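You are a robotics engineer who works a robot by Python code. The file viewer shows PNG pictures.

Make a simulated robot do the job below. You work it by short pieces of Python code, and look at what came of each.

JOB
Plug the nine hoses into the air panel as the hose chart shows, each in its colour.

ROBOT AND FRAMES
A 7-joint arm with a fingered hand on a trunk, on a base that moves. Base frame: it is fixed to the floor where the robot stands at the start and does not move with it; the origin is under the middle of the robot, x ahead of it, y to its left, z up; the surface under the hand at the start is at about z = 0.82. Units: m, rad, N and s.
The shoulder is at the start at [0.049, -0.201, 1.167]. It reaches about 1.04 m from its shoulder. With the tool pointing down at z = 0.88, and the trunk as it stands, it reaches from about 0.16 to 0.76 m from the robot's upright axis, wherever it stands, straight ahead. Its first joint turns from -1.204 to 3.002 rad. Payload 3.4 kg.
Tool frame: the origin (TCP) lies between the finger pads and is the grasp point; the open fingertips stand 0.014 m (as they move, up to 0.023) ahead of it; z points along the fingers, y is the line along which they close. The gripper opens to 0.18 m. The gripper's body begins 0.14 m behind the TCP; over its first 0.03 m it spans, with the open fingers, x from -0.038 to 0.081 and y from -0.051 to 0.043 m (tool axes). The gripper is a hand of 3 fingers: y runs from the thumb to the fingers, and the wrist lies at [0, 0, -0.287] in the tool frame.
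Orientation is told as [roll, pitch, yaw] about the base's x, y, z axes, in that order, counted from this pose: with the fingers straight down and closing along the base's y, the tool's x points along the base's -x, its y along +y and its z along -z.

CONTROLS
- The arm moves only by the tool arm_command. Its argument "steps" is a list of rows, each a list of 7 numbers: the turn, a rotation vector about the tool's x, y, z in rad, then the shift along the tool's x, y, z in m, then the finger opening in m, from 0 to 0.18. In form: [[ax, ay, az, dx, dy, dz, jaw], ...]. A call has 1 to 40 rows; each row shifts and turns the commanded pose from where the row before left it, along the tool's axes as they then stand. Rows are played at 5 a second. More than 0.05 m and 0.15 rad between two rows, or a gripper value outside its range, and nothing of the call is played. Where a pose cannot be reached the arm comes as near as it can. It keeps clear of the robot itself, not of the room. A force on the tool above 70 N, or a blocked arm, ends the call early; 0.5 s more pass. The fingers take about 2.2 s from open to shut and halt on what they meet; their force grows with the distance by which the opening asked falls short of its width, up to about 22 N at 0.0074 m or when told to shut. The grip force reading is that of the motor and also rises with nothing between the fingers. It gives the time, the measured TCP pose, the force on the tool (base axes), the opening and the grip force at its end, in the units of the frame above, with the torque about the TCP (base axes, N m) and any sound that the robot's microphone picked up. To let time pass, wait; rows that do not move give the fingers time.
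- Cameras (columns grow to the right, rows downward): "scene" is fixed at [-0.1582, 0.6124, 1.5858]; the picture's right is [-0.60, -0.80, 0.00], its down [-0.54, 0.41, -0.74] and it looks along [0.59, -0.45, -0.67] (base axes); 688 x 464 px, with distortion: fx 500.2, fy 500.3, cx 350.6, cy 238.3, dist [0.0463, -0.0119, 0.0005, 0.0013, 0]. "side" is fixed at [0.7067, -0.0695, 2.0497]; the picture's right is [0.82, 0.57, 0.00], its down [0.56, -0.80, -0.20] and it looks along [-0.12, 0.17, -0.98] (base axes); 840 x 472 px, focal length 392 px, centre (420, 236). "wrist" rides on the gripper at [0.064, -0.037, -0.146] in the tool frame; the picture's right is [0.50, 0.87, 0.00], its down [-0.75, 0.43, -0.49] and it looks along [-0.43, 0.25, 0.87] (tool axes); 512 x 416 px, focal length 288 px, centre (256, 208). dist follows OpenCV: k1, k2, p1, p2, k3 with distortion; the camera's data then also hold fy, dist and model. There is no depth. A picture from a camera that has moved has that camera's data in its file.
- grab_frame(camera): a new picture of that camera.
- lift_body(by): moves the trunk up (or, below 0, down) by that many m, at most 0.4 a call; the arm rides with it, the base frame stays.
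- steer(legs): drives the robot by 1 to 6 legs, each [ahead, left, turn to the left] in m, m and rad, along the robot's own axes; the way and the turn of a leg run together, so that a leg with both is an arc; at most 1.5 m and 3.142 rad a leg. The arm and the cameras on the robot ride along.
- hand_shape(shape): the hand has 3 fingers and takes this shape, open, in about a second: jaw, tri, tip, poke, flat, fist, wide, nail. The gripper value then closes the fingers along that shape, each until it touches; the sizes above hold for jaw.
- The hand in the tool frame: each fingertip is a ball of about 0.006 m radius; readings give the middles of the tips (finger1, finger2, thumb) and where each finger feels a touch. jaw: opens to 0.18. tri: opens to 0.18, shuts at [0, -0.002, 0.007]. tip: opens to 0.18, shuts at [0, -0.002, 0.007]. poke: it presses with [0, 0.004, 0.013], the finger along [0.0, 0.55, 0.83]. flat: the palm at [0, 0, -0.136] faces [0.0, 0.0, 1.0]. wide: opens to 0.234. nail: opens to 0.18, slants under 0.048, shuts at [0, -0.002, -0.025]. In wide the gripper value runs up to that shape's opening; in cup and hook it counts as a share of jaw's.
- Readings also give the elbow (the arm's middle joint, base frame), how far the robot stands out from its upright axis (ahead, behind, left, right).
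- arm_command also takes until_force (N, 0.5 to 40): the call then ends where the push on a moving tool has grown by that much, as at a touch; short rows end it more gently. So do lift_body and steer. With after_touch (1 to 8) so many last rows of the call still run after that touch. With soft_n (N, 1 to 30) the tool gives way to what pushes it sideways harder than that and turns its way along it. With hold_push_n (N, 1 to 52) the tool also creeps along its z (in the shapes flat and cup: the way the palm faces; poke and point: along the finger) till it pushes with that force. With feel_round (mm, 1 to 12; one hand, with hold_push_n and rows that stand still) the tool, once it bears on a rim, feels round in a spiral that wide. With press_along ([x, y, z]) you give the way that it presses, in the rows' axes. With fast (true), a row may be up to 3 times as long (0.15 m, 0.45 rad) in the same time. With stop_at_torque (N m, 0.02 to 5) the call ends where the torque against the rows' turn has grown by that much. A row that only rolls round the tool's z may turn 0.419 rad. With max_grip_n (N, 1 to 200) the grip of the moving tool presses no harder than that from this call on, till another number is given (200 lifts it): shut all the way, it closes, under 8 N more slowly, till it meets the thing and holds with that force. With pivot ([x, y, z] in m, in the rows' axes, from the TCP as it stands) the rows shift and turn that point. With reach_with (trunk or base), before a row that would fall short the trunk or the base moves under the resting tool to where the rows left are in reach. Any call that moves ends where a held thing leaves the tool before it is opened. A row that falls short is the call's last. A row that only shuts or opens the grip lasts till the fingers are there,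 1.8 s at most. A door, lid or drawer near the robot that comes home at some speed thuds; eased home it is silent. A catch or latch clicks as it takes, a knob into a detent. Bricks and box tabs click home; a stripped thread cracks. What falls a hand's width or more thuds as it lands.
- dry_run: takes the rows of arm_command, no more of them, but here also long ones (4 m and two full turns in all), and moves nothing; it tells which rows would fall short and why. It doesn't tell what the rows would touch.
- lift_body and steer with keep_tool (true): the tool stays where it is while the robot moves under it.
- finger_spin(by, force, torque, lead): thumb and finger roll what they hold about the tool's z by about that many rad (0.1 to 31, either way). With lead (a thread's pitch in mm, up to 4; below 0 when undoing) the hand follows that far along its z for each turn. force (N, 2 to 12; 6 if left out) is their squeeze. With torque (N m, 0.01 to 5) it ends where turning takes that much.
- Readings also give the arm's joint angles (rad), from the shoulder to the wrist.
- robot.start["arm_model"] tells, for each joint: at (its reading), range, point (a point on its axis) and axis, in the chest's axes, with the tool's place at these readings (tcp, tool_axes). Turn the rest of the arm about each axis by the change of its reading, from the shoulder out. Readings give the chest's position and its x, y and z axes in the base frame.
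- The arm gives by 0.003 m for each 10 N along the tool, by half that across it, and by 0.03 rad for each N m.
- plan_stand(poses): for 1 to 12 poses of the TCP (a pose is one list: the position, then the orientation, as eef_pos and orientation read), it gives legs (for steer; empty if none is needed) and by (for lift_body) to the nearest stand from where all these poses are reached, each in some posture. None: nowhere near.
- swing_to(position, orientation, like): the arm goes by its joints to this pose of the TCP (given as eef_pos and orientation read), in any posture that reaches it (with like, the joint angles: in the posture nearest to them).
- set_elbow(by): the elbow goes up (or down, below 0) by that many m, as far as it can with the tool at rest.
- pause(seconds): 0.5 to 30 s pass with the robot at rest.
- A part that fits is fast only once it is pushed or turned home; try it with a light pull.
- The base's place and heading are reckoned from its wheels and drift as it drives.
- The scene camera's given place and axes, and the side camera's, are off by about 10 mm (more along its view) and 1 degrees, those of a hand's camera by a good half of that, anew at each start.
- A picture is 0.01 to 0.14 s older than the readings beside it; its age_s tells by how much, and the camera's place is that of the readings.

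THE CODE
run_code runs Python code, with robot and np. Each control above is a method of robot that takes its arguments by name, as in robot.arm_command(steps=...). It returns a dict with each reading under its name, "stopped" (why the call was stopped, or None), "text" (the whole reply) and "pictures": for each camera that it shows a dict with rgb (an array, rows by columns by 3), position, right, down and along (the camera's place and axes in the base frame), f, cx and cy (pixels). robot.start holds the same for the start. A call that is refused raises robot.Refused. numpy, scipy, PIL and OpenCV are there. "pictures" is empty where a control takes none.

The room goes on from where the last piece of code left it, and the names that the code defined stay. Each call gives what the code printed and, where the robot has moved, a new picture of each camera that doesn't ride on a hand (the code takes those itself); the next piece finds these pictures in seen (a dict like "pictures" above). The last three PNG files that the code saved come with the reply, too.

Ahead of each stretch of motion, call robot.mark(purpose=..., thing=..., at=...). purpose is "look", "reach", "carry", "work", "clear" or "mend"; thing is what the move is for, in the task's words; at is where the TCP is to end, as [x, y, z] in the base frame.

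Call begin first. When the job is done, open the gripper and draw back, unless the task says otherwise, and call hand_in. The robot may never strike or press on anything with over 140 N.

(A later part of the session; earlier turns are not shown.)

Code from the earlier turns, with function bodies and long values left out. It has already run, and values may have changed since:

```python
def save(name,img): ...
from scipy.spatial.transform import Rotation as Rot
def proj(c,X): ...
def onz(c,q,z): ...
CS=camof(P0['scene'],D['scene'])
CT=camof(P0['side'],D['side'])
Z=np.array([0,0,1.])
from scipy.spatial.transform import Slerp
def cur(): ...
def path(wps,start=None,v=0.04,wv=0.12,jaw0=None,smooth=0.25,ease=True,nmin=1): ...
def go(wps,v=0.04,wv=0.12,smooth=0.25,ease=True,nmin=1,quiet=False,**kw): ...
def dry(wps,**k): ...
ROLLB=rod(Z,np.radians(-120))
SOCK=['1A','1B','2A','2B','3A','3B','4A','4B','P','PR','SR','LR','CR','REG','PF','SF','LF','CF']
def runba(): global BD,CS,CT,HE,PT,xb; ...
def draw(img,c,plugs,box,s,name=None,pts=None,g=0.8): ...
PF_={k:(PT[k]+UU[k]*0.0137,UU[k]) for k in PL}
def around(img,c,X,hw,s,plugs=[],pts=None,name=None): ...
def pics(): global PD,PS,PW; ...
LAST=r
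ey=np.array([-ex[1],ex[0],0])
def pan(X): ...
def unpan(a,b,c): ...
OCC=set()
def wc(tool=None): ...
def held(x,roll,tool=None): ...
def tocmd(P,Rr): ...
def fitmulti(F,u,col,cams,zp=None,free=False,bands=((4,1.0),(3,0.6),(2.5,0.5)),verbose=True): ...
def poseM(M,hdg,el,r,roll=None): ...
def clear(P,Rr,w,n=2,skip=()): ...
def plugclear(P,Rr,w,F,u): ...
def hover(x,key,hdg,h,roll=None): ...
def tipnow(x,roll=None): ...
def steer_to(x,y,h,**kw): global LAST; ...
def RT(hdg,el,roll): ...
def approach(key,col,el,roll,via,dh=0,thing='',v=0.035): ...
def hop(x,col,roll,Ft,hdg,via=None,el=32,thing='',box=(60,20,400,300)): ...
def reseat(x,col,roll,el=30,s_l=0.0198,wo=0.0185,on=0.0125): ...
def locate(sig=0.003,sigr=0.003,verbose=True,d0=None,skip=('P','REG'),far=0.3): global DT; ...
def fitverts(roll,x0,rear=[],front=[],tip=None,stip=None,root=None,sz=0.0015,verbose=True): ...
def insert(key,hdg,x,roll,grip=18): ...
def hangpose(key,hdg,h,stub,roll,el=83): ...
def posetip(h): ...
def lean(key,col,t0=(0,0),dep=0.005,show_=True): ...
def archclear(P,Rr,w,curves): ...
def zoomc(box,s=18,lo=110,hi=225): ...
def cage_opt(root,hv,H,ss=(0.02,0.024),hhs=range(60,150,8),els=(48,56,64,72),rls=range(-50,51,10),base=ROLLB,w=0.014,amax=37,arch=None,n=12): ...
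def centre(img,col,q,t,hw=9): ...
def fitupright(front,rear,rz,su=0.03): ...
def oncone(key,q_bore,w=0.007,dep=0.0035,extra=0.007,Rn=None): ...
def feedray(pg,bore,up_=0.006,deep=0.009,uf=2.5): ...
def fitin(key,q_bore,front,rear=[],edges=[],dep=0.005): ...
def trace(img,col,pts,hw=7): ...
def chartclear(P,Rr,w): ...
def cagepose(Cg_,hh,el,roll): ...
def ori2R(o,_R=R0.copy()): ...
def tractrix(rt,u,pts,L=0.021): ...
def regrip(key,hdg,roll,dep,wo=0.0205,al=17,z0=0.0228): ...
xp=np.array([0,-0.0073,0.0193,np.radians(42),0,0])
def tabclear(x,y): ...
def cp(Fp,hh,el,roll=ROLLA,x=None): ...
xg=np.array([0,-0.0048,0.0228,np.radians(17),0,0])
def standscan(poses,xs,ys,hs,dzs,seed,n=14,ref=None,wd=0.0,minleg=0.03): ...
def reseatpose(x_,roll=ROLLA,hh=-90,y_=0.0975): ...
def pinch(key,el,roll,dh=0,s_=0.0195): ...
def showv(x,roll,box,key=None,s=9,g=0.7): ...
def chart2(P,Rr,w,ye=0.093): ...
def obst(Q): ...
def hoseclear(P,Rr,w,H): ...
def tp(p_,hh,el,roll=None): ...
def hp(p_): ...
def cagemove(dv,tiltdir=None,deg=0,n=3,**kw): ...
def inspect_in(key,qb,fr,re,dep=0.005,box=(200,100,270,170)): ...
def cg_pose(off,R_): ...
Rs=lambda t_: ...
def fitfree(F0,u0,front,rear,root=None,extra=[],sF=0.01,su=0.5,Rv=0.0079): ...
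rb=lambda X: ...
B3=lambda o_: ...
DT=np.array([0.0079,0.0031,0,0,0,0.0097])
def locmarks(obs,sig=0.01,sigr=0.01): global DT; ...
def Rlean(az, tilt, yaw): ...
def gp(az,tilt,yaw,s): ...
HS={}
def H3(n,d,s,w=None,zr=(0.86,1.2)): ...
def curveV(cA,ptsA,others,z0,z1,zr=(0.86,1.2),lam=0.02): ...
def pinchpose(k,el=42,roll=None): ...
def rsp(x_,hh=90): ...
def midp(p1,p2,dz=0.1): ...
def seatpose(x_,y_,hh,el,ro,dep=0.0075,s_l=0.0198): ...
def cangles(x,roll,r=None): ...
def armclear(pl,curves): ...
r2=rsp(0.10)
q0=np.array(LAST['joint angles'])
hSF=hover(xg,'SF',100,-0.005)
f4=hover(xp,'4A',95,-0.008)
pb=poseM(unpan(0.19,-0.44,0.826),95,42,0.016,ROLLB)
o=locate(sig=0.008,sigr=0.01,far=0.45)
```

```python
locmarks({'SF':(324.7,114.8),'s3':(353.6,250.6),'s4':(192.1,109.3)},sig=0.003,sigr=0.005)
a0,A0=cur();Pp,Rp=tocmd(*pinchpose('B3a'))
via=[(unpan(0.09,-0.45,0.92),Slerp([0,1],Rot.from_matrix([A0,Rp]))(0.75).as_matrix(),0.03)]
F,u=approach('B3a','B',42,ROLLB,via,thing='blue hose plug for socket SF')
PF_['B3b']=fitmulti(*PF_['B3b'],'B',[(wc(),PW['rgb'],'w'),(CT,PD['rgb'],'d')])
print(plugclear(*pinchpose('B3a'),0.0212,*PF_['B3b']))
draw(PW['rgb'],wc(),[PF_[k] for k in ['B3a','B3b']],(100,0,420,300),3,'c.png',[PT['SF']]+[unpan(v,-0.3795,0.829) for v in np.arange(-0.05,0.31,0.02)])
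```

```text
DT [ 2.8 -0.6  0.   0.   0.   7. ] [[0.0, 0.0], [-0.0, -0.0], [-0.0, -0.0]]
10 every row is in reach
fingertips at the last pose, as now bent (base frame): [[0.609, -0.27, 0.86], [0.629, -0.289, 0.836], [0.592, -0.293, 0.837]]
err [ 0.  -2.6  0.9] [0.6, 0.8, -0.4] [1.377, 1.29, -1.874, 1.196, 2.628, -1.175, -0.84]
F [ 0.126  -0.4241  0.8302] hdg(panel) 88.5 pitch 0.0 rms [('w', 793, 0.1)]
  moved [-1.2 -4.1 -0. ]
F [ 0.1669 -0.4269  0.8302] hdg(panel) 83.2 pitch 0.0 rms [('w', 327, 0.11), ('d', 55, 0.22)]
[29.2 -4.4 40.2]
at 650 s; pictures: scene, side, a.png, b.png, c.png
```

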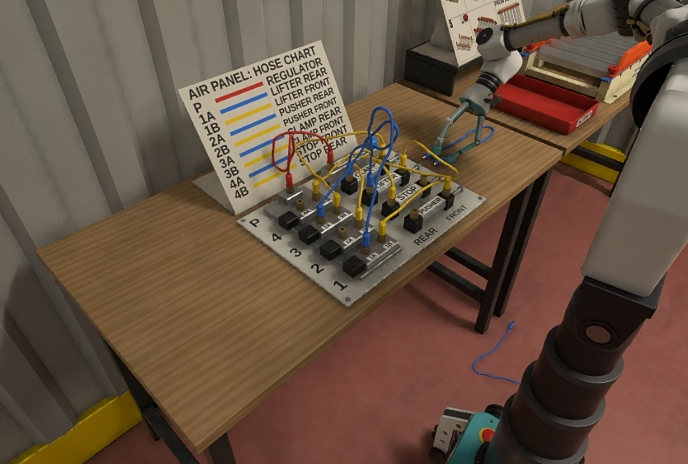

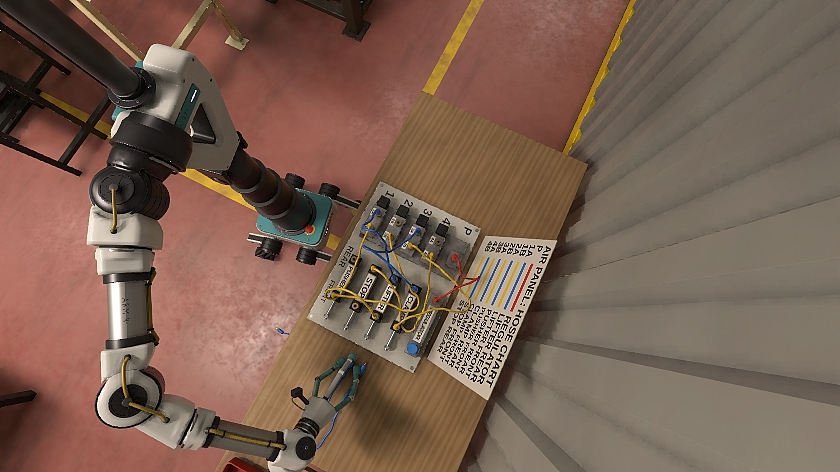

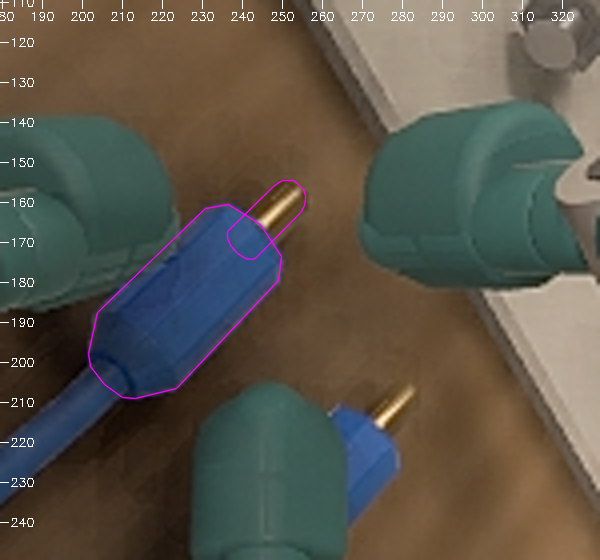

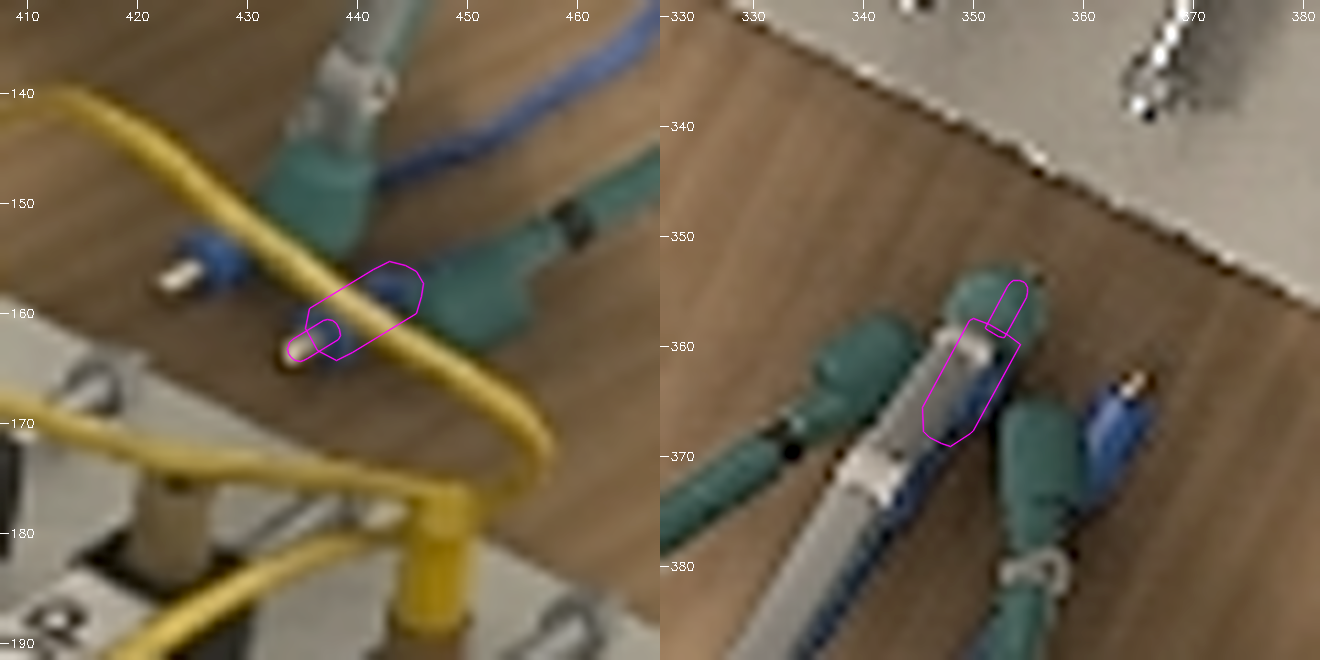

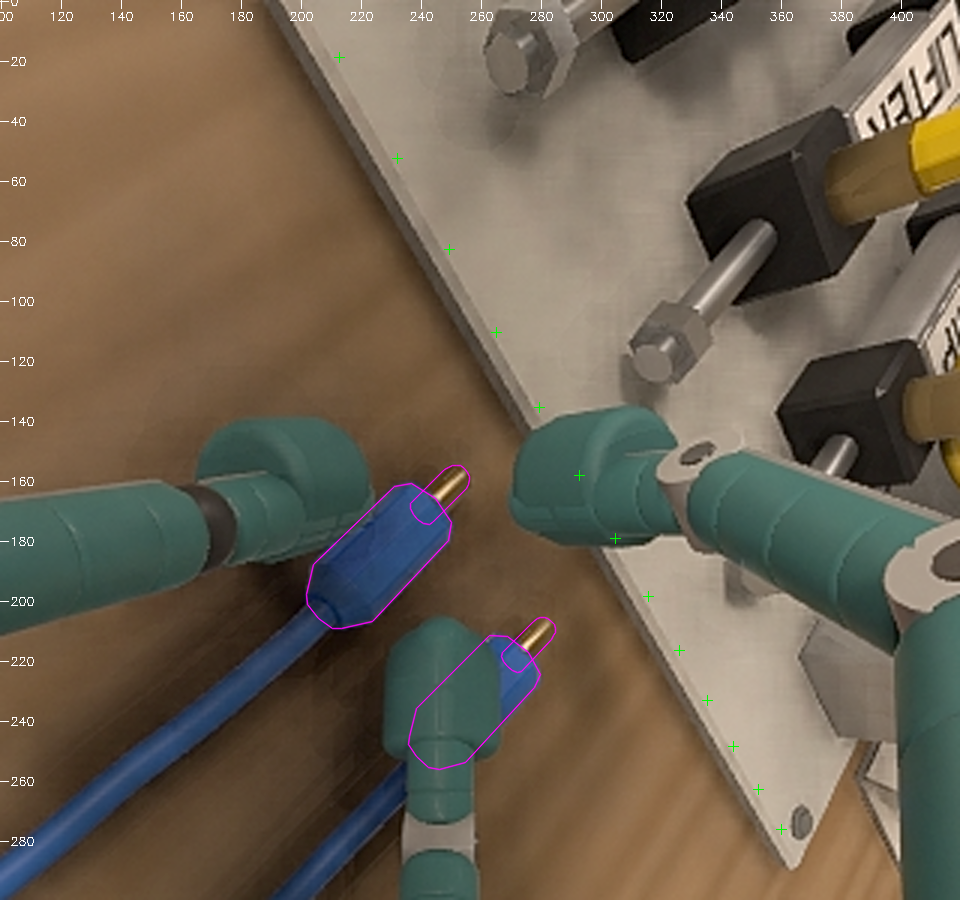

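```python
print([pan(onz(wc(),q,0.829)).round(4) for q in [(228,55),(261,113),(304,186),(348,259)]])
dd=ey*0.0025;DT[:3]+=dd
for k in ('B3a','B3b'): PF_[k]=(PF_[k][0]+dd,PF_[k][1])
xh=pinch('B3a',42,ROLLB)
assert LAST['gripper_width']>0.0125
xh=hop(xh,'B',ROLLB,unpan(0.04,-0.3685,0.8415),90,thing='blue hose plug to the plate edge for a firmer grip')
print(LAST['wrist_torque'],[l for l in LAST['text'].split('\n') if 'touch' in l])
```

```text
[array([ 0.0698, -0.3834,  0.829 ]), array([ 0.1094, -0.384 ,  0.829 ]), array([ 0.1735, -0.3835,  0.829 ]), array([ 0.2619, -0.3819,  0.829 ])]
down F [-1.6, -0.2, 5.1]
  s [ 5.3 17.3 19. ] d [-12.9   0.3   1.8] lat [  0.4  12.5 -12.5]
pinch 0.0148 3.8 [0.0, -1.5, 3.5] ['touch: [[0.0056, 0.0056, 0.0112], [-0.009, 0.0051, 0.0066], [-0.003, -0.0091, 0.0091]]']
  s [ 7.4 16.2 16.9] d [-10.    2.3   2.7] lat [ 1.1 14.3 -9.5]
8 every row is in reach
fingertips at the last pose, as now bent (base frame): [[0.516, -0.243, 0.849], [0.53, -0.249, 0.835], [0.507, -0.253, 0.834]]
hop 0.0145 3.0 [0.5, -1.3, 0.7] [-0.3  0.1 -1. ]
x mm [ 1.9 -5.9 21.5] al,yaw,spin [32.8 -1.  10.4] tip [  1.6 -14.   34.1] sil 0.1 283 tipres [] [] d [11.2 11.6 12.7] stations [10.9 18.8 18.2]
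  s [10.9 18.9 18.1] d [-11.1   2.    2. ] lat [ -1.4  11.4 -12.5]
[ 0.0425 -0.3663  0.8371] hdg 91 pitch 0
[-0.03, 0.0, -0.01] ['touch: [[0.0049, 0.0028, 0.009], [-0.0091, 0.0049, 0.0064], [-0.0024, -0.0083, 0.007]]']
at 654 s; pictures: scene, side, a.png
```

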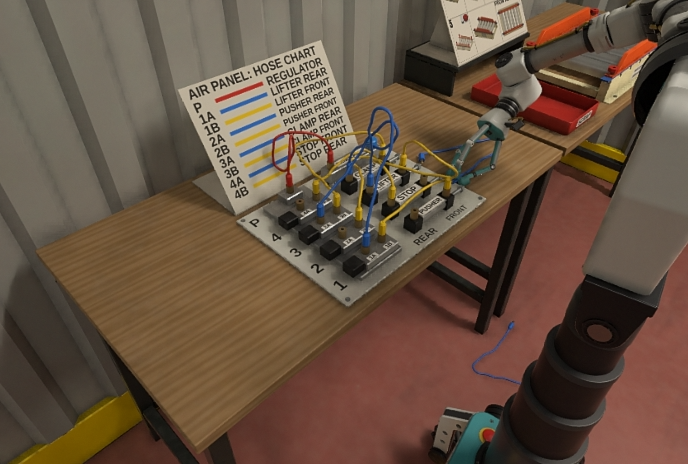

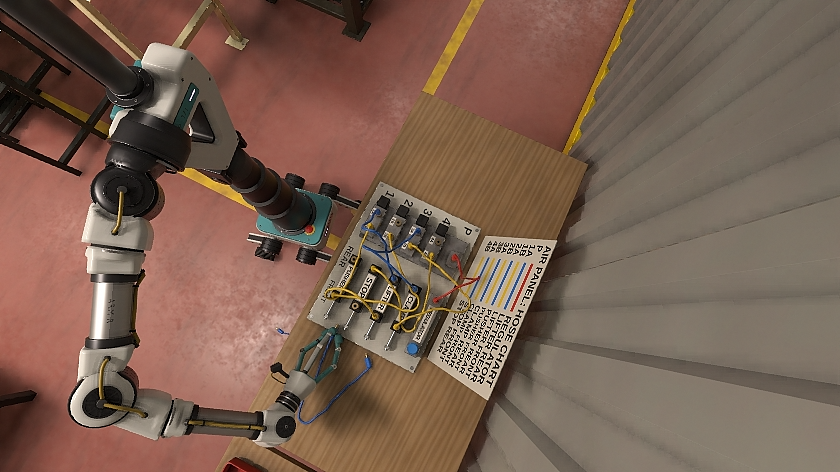

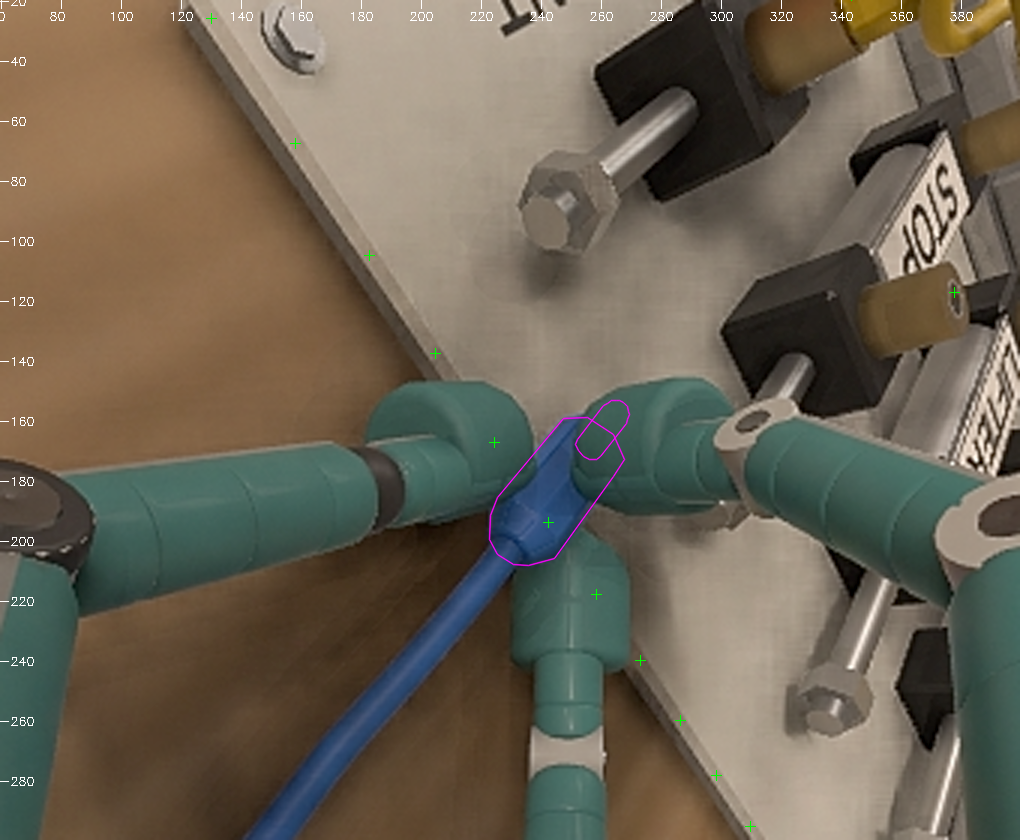

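```python
robot.mark(purpose='work',thing='take the blue plug in a firm grip at the plate edge',at=[float(v) for v in cur()[0]])
xh=reseat(xh,'B',ROLLB,on=0.0113,s_l=0.0192);cangles(xh,ROLLB)
```

```text
sunk F [-0.4, -0.5, 3.4]
  s [ 7.3 19.7 18.5] d [-12.    7.5   8.4] lat [ -0.   15.3 -11.5]
  s [ 7.6 19.  18.8] d [-11.1   7.2   7.1] lat [-0.2  9.9 -8.2]
['touch: [[0.0106, 0.0061, 0.0095], [-0.0071, 0.0059, 0.0081], [0.0004, -0.0059, 0.0058]]'] [[0.0135, 0.0083, 0.0076], [-0.0102, 0.0064, 0.0068], [-0.0011, -0.0092, 0.0068]]
x mm [  0.5 -10.4  22.7] al,yaw,spin [20.9 -5.7 -1. ] tip [ -1.  -15.8  36.7] sil 0.11 371 tipres [] [] d [10.4 11.3 12.7] stations [12.4 21.2 20.2]
  s [12.4 21.3 20.1] d [-10.1   8.1   7.9] lat [-2.5  7.9 -9.9]
[[0.0138, 0.0067, 0.0074], [-0.009, 0.007, 0.0066], [-0.0004, -0.0086, 0.006]] 6.7 ['touch: [[0.0114, 0.0057, 0.0087], [-0.0049, 0.006, 0.0056], [0.0007, -0.0044, 0.0048]]']
angles [344. 135. 230.] gaps [ 95. 114. 151.] stations [12.4 21.2 20.2]
at 659 s; pictures: scene, side, a.png, b.png
```

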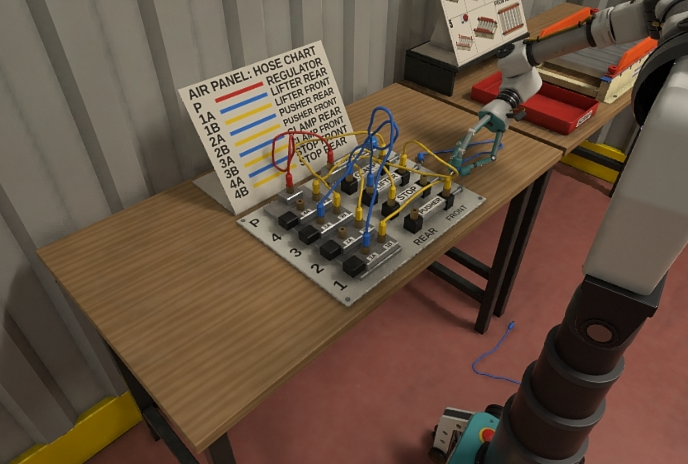

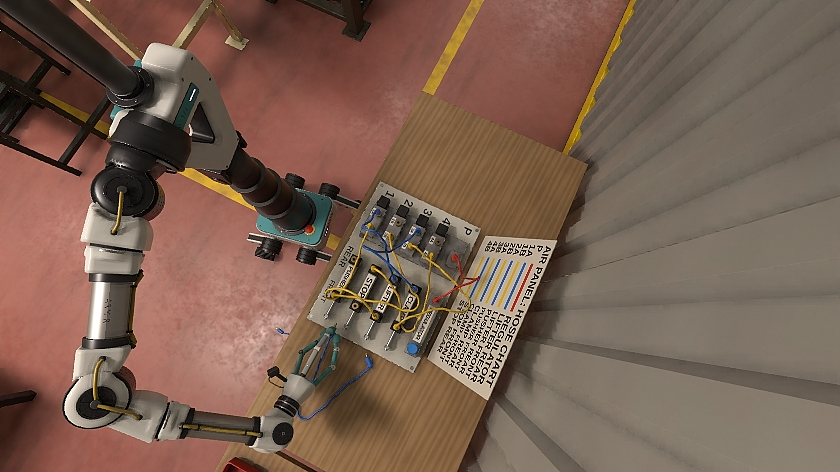

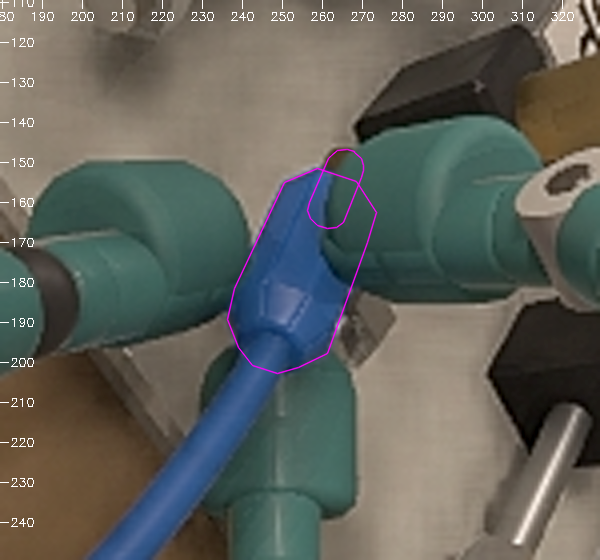

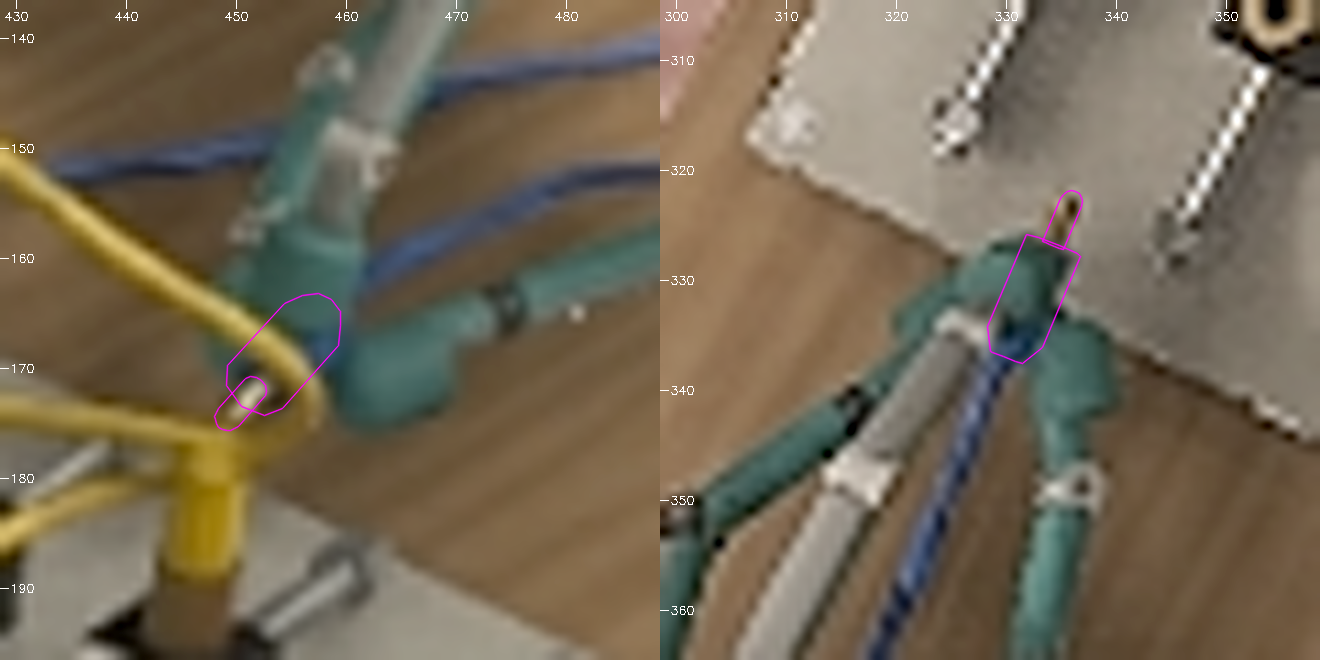

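```python
x27=xh.copy();x27[3]=np.radians(28)
big={n:v for n,v in HS.items() if n in('1A','3A')}
for h in (95,110,125,140):
  for x_ in (xh,x27):
    pl=[(*tocmd(*hover(x_,'SF',h,hz,ROLLB)),0) for hz in (0.09,0.05,0.015,-0.017)]
    print(h,[a[0] for a in armclear(pl,[HS['1A']])],[archclear(p_+DT[:3],R_,0.014,big)[0] for p_,R_,j in pl],clear(pl[-1][0]+DT[:3],pl[-1][1],0.014,1,skip=('SF','cyl1')),[hoseclear(p_+DT[:3],R_,0.014,HS['1B']).tolist() for p_,R_,j in pl[1:3]])
```

```text
95 [0.18, 0.19, 0.21, 0.24] [0.062, 0.057, 0.047, 0.028] [(22.2, 'PF', 'th', 8)] [[-5.5, 27.5, 32.5], [19.6, 21.2, 28.5]]
95 [0.2, 0.22, 0.24, 0.28] [0.049, 0.039, 0.012, -0.008] [(20.4, 'PF', 'th', 8)] [[-1.0, 23.9, 28.8], [28.0, 14.3, 21.2]]
110 [0.1, 0.11, 0.14, 0.18] [0.068, 0.066, 0.056, 0.046] [(29.9, 'PF', 'th', 8)] [[-7.4, 22.8, 36.7], [14.5, 13.5, 39.7]]
110 [0.09, 0.11, 0.15, 0.18] [0.057, 0.048, 0.034, 0.018] [(25.7, 'PF', 'th', 8)] [[-3.2, 19.3, 33.8], [22.7, 7.4, 32.0]]
125 [0.04, 0.05, 0.08, 0.12] [0.083, 0.08, 0.068, 0.065] [(30.6, 'LF', 'f2', 6)] [[-5.9, 17.8, 38.4], [6.5, 6.3, 49.8]]
125 [0.0, 0.03, 0.07, 0.11] [0.076, 0.063, 0.052, 0.052] [(33.8, 'PF', 'th', 8)] [[-7.6, 14.8, 36.2], [14.4, 1.3, 42.9]]
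140 [-1, 0.01, 0.05, 0.08] [0.101, 0.094, 0.083, 0.08] [(24.0, 'PF', 'f1', 9)] [[-0.2, 13.0, 39.0], [-3.0, -0.2, 54.3]]
140 [-1, -1, 0.01, 0.05] [0.098, 0.082, 0.072, 0.072] [(23.9, 'PF', 'f1', 10)] [[-5.2, 10.9, 37.4], [4.8, -3.8, 50.7]]
at 659 s; pictures: none, as the robot has not moved
```

```python
hdg=106;Ph,Rhv=tocmd(*hover(xh,'SF',hdg,0.018,ROLLB));a0,A0=cur()
SL=Slerp([0,1],Rot.from_matrix([A0,Rhv]))
w=[(unpan(0.055,-0.365,0.955),SL(0.45).as_matrix(),0),(Ph+Z*0.06-ey*0.025,SL(0.95).as_matrix(),0),(Ph+Z*0.025-ey*0.006,Rhv,0),(Ph,Rhv,0)]
r=dry(w,v=0.028,wv=0.1);assert 'every row' in r['text']
pl=path(w,v=0.028,wv=0.1)
for (p_,R_,j),ac in zip(pl,armclear(pl,[HS['1A']])): print(pan(p_).round(3),clear(p_+DT[:3],R_,0.014,1),archclear(p_+DT[:3],R_,0.014,big),hoseclear(p_+DT[:3],R_,0.014,HS['1B']),ac)
robot.mark(purpose='carry',thing='blue hose plug to socket SF',at=[float(v_) for v_ in Ph])
r=go(w,v=0.028,wv=0.1);print([l for l in r['text'].split('\n') if 'touch' in l])
pics();locate(sig=0.003,sigr=0.004)
showv(xh,ROLLB,(215,125,295,210),'SF',s=7);zoomc((228,135,282,208),s=11,lo=30,hi=200);draw(PW['rgb'],wc(),[],(0,0,512,416),2,'c.png',[PT[k] for k in SOCK if k not in OCC])
```

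```text
18 every row is in reach
fingertips at the last pose, as now bent (base frame): [[0.524, -0.135, 0.93], [0.541, -0.148, 0.938], [0.524, -0.156, 0.937]]
[ 0.039 -0.386  0.877] [(29.4, 'rod1', 'f2', 0)] (0.225, '1A', 0) [ 84.8 103.2  96.5] (0.2, 0.428)
[ 0.042 -0.384  0.887] [(33.4, 'rod1', 'f2', 0)] (0.22, '1A', 0) [80.5 98.9 91.7] (0.32, 0.419)
[ 0.044 -0.38   0.9  ] [(41.0, 'rod1', 'f2', 0)] (0.214, '1A', 0) [76.7 95.  87.1] (0.46, 0.408)
[ 0.047 -0.377  0.913] [(50.7, 'rod1', 'f2', 0)] (0.21, '1A', 0) [74.6 92.6 84.1] (0.6, 0.397)
[ 0.049 -0.373  0.926] [(61.7, 'rod1', 'f2', 0)] (0.206, '1A', 0) [74.5 92.  82.9] (0.59, 0.385)
[ 0.052 -0.369  0.939] [(73.5, 'rod1', 'f2', 0)] (0.201, '1A', 6) [76.3 93.3 83.6] (0.5, 0.364)
[ 0.054 -0.366  0.951] [(80.5, 'PF', 'f1', 0)] (0.196, '1A', 7) [79.8 96.3 85.9] (0.43, 0.341)
[ 0.056 -0.359  0.96 ] [(79.9, 'PF', 'f1', 0)] (0.188, '1A', 8) [71.9 96.4 85.3] (0.36, 0.315)
[ 0.057 -0.352  0.966] [(78.6, 'PF', 'f1', 0)] (0.173, '3A', 16) [62.2 90.3 84. ] (0.29, 0.287)
[ 0.058 -0.344  0.973] [(78.2, 'PF', 'f1', 0)] (0.158, '3A', 16) [53.3 83.6 83.7] (0.24, 0.259)
[ 0.059 -0.336  0.979] [(78.9, 'PF', 'f1', 0)] (0.143, '3A', 16) [45.2 76.4 83.4] (0.2, 0.232)
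[ 0.06  -0.329  0.986] [(80.5, 'PF', 'f1', 0)] (0.128, '3A', 16) [38.4 69.6 76.6] (0.16, 0.205)
[ 0.061 -0.321  0.992] [(83.0, 'PF', 'f1', 0)] (0.114, '3A', 16) [33.  63.1 70. ] (0.14, 0.18)
[ 0.062 -0.313  0.999] [(86.2, 'PF', 'f1', 0)] (0.101, '3A', 16) [29.  57.1 63.9] (0.12, 0.155)
[ 0.063 -0.303  0.991] [(78.3, 'PF', 'f1', 0)] (0.086, '3A', 19) [13.6 45.8 53.2] (0.12, 0.125)
[ 0.063 -0.291  0.966] [(61.0, 'PF', 'f1', 0)] (0.069, '3A', 22) [-4.6 28.3 43.1] (0.14, 0.09)
[ 0.063 -0.286  0.95 ] [(48.7, 'SF', 'f1', 0)] (0.058, '3A', 72) [ 8.4 20.3 40.5] (0.15, 0.075)
[ 0.063 -0.284  0.942] [(40.6, 'SF', 'f1', 0)] (0.054, '3A', 72) [14.4 16.6 37.4] (0.16, 0.069)
t 662.8 p [0.5296, -0.1469, 0.9427] o [-0.1, -0.361, -0.625] F [0.2, 0.5, -0.5] T [0.0, 0.0, -0.01] w 0.0112 g 6.7 stop None
  q [1.368, 1.061, -1.658, 2.363, 1.086, -1.768, 0.709] tips [[0.013, 0.0068, 0.0066], [-0.0097, 0.0052, 0.0074], [0.0, -0.0101, 0.0068]]
  > touch: [[0.009, 0.0059, 0.0074], [-0.0053, 0.0034, 0.0055], [0.0009, -0.0062, 0.0058]]
  > joints allow a turn about the tool's z of: [2.443, -3.84]
  rows 18 err mm [ 1.6 -0.2  0.4] rot [0.002 0.005 0.003]
['touch: [[0.009, 0.0059, 0.0074], [-0.0053, 0.0034, 0.0055], [0.0009, -0.0062, 0.0058]]']
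DT [ 0.8 -0.9 -0.  -0.   0.   7. ] {'SF': 0.0}
at 663 s; pictures: scene, side, a.png, b.png, c.png
```

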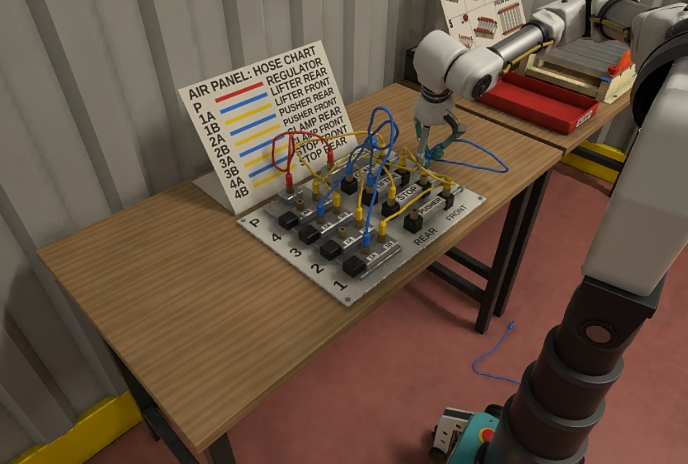

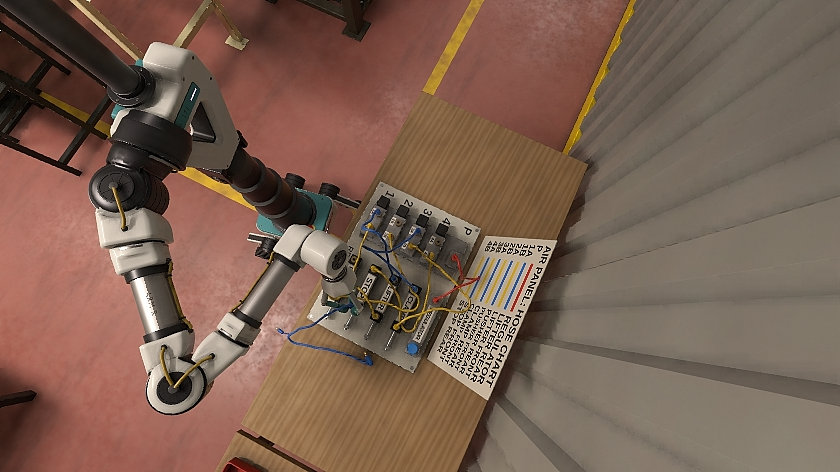

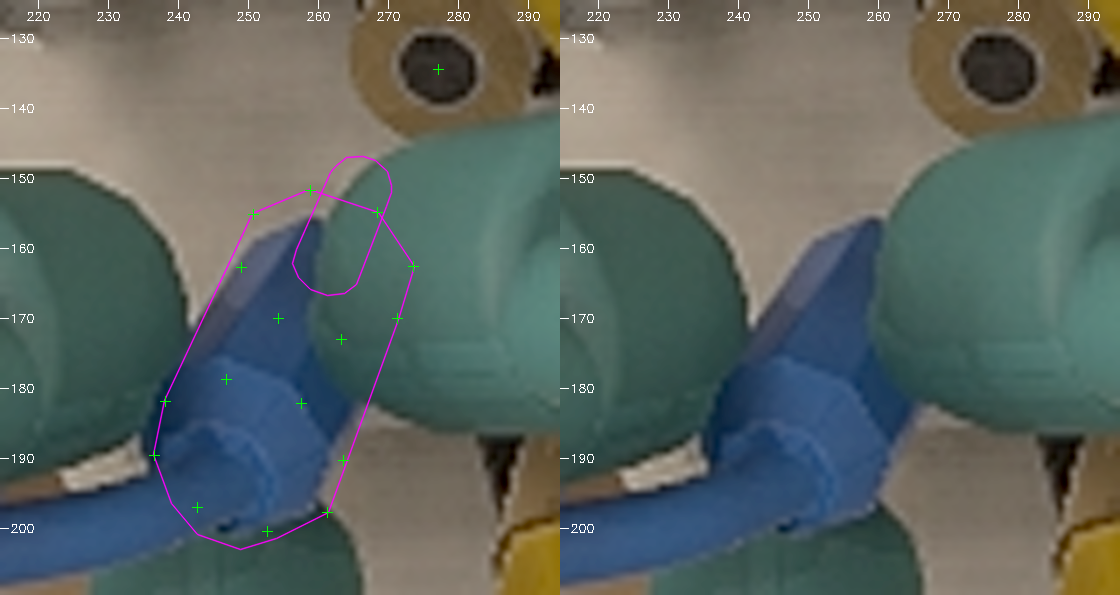

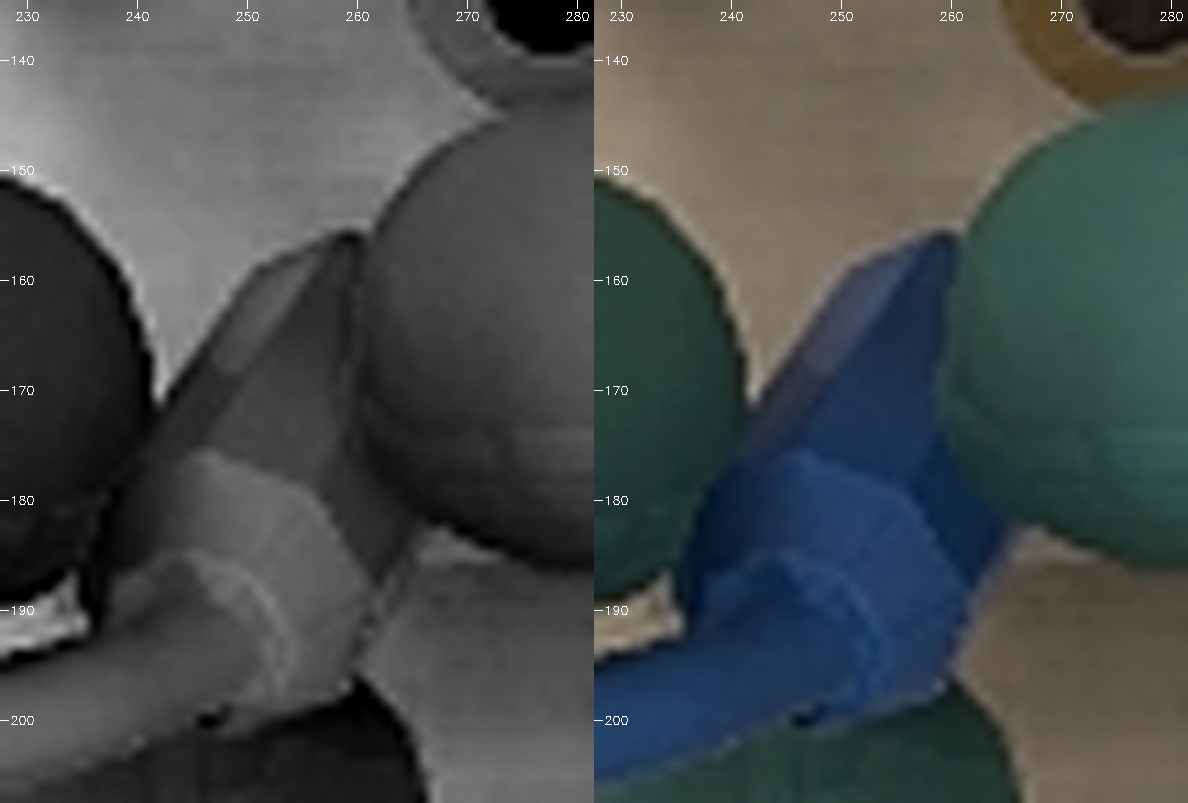

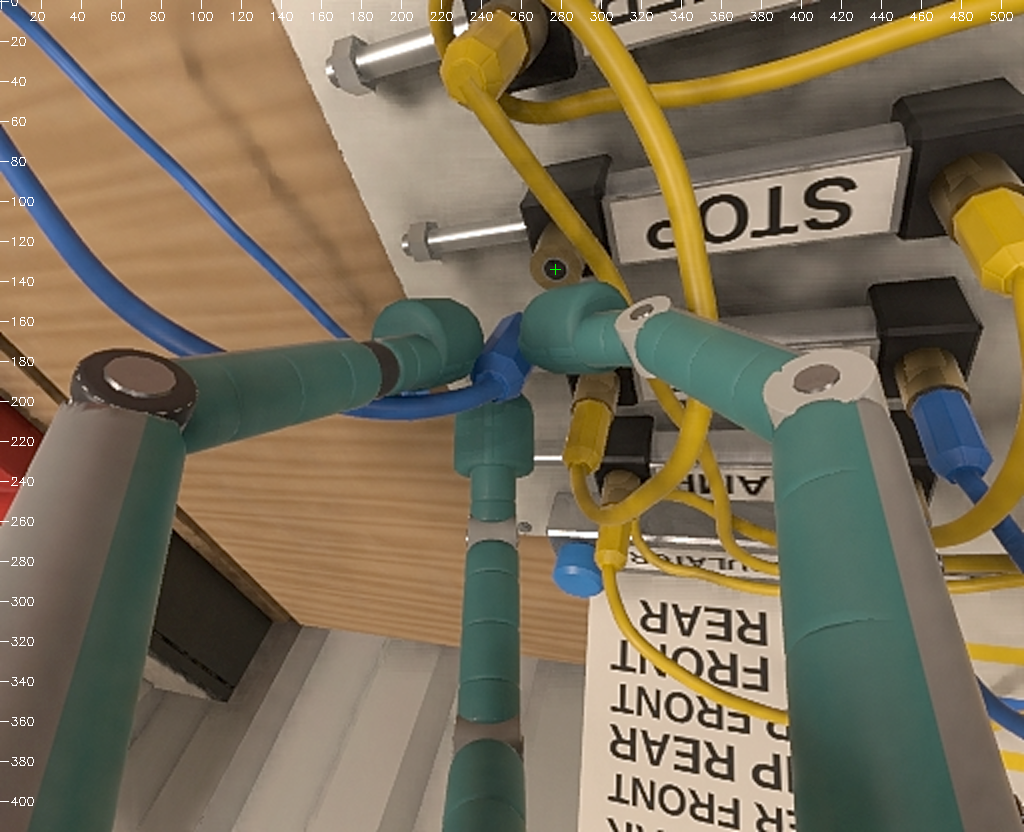

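```python
xh=fitverts(ROLLB,xh,rear=[(246,175.7),(255.7,179),(261,188),(259.5,197)],front=[(251,158.8),(259,155.5)],root=(245.3,192.7),sz=0.002)
showv(xh,ROLLB,(215,125,295,210),'SF',s=7);cangles(xh,ROLLB)
print('tip off',(1000*(pan(tipnow(xh))-pan(PT['SF']))).round(1),held(xh,ROLLB)[1])
save('b.png',np.hstack([around(PS['rgb'],CS,tipnow(xh),18,18,[held(xh,ROLLB)],[PT['SF']]),around(PS['rgb'],CS,tipnow(xh),18,18,[],None)]))
```

```text
x [ 3.3 -8.8 23.8] [17.9  3.4 -2.3] tip(tool) [ 9.5 10.3 38.1] res [[-0.8, -0.6, 0.4, 0.2, 1.0, 0.2, -0.5, -0.5], [0.0, 0.3, -0.0, -0.4], [], [], [-0.6, 0.8], [0.0, 0.1, 2.1]] stations [14.8 19.7 21.1]
angles [345. 141. 234.] gaps [ 93. 111. 156.] stations [14.8 19.7 21.1]
tip off [ 5.1 -4.  18.4] [ 0.1606  0.0192 -0.9868]
at 663 s; pictures: a.png, b.png
```

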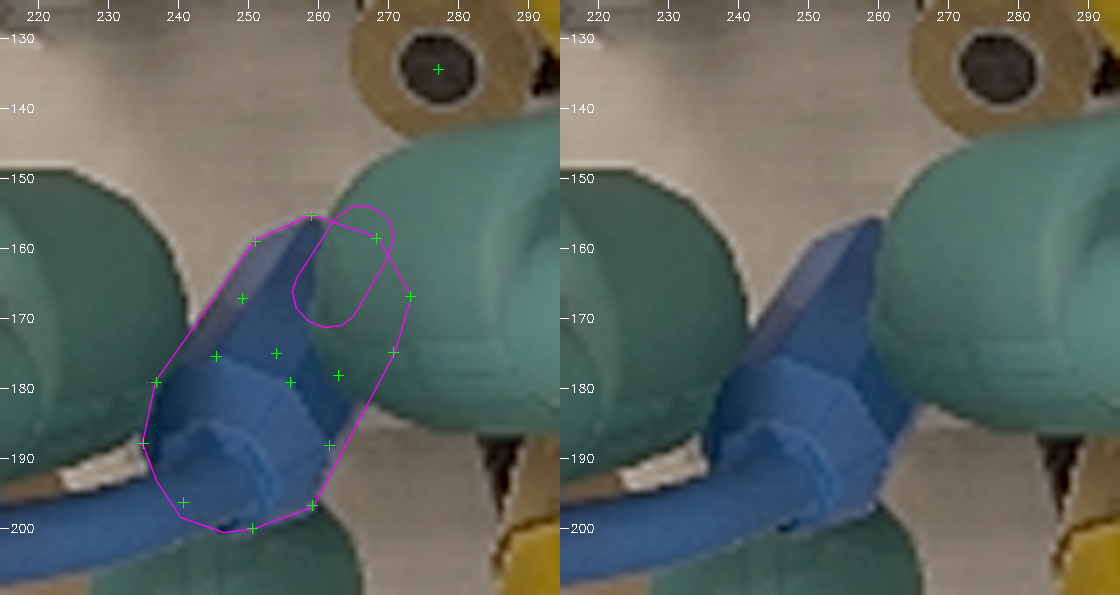

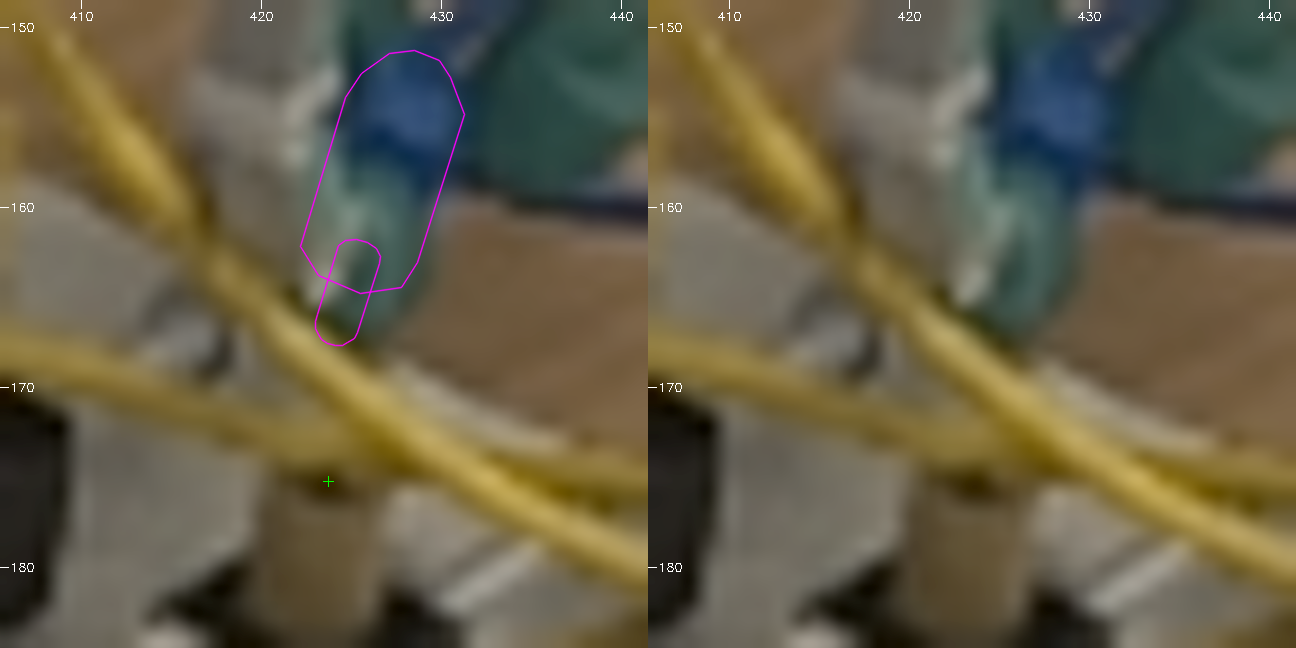

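```python
hdg=110
P_,R_=hover(xh,'SF',hdg,-0.017,ROLLB);print(archclear(P_,R_,0.014,big),clear(P_,R_,0.014,2,skip=('SF','cyl1')),armclear([(*tocmd(P_,R_),0)],[HS['1A']]))
Ph,Rhv=tocmd(*hover(xh,'SF',hdg,0.007,ROLLB))
r=go([(Ph,Rhv,0)],v=0.008,wv=0.08);print([l for l in r['text'].split('\n') if 'touch' in l])
pics();locate(sig=0.002,sigr=0.002);showv(xh,ROLLB,(215,125,295,210),'SF',s=8)
print('tip off',(1000*(pan(tipnow(xh))-pan(PT['SF']))).round(1),held(xh,ROLLB)[1])
```

```text
(0.04, '1A', 74) [(22.9, 'LF', 'f2', 8), (35.9, 'PF', 'th', 6)] [(0.3, 0.047)]
t 665.2 p [0.5303, -0.143, 0.9324] o [-0.21, -0.244, -0.521] F [0.0, -0.1, 0.1] T [-0.01, -0.02, -0.02] w 0.0112 g 6.3 stop None
  q [1.379, 1.018, -1.635, 2.251, 1.227, -1.761, 0.548] tips [[0.0129, 0.0078, 0.0065], [-0.0097, 0.0052, 0.0074], [0.0, -0.0101, 0.0068]]
  > touch: [[0.009, 0.0059, 0.0081], [-0.0049, 0.0038, 0.0062], [0.0007, -0.006, 0.0066]]
  > joints allow a turn about the tool's z of: [2.443, -3.491]
  rows 5 err mm [-0.3  0.   0.4] rot [-0.001 -0.006  0.003]
['touch: [[0.009, 0.0059, 0.0081], [-0.0049, 0.0038, 0.0062], [0.0007, -0.006, 0.0066]]']
no sockets
tip off [-0.1 -0.   7.4] [ 0.0055 -0.0007 -1.    ]
at 665 s; pictures: scene, side, a.png
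```

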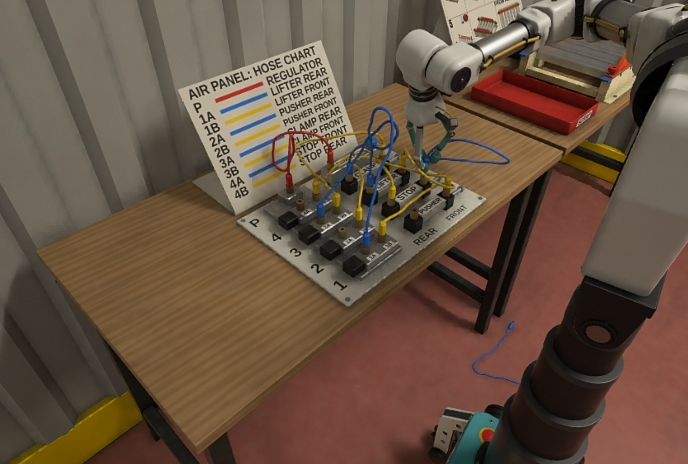

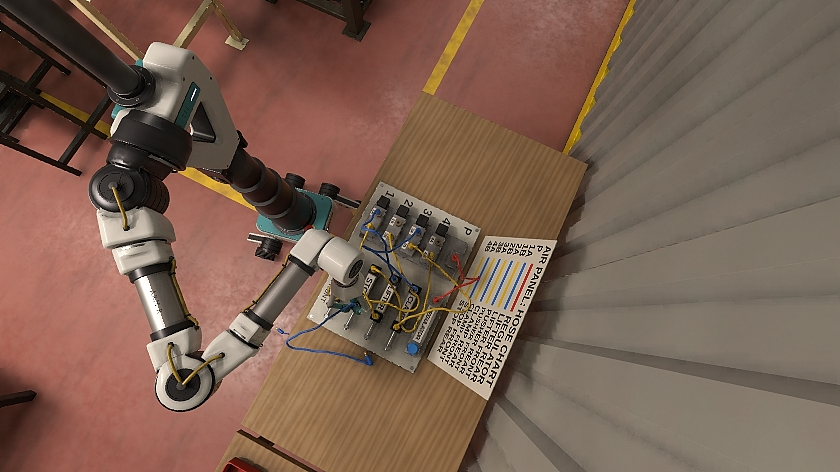

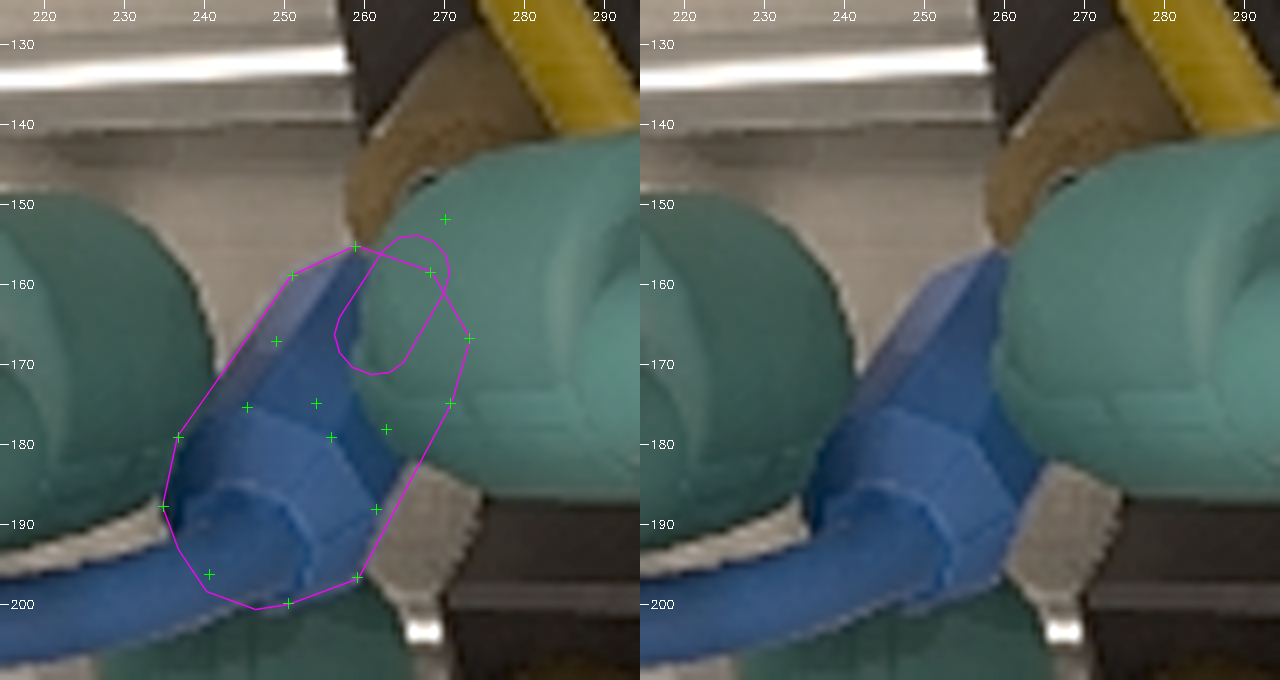

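```python
ok=insert('SF',hdg,xh,ROLLB,grip=17);print(ok)
pics();showv(xh,ROLLB,(205,120,295,220),'SF',s=7)
draw(PD['rgb'],CT,[],(275,285,395,385),9,'b.png');draw(PS['rgb'],CS,[],(400,125,520,200),9,'c.png')
```

```text
fed 6.1 mm [-0.9, -0.4, 2.9] False []
push [  0.4   0.5 -16.1] [-0.9, 0.4, 24.8] False ['heard: snap'] [[0.0096, 0.0054, 0.0038], [-0.0106, 0.0007, 0.0053], [0.0, -0.0101, 0.0068]]
True
at 669 s; pictures: scene, side, a.png, b.png, c.png
```

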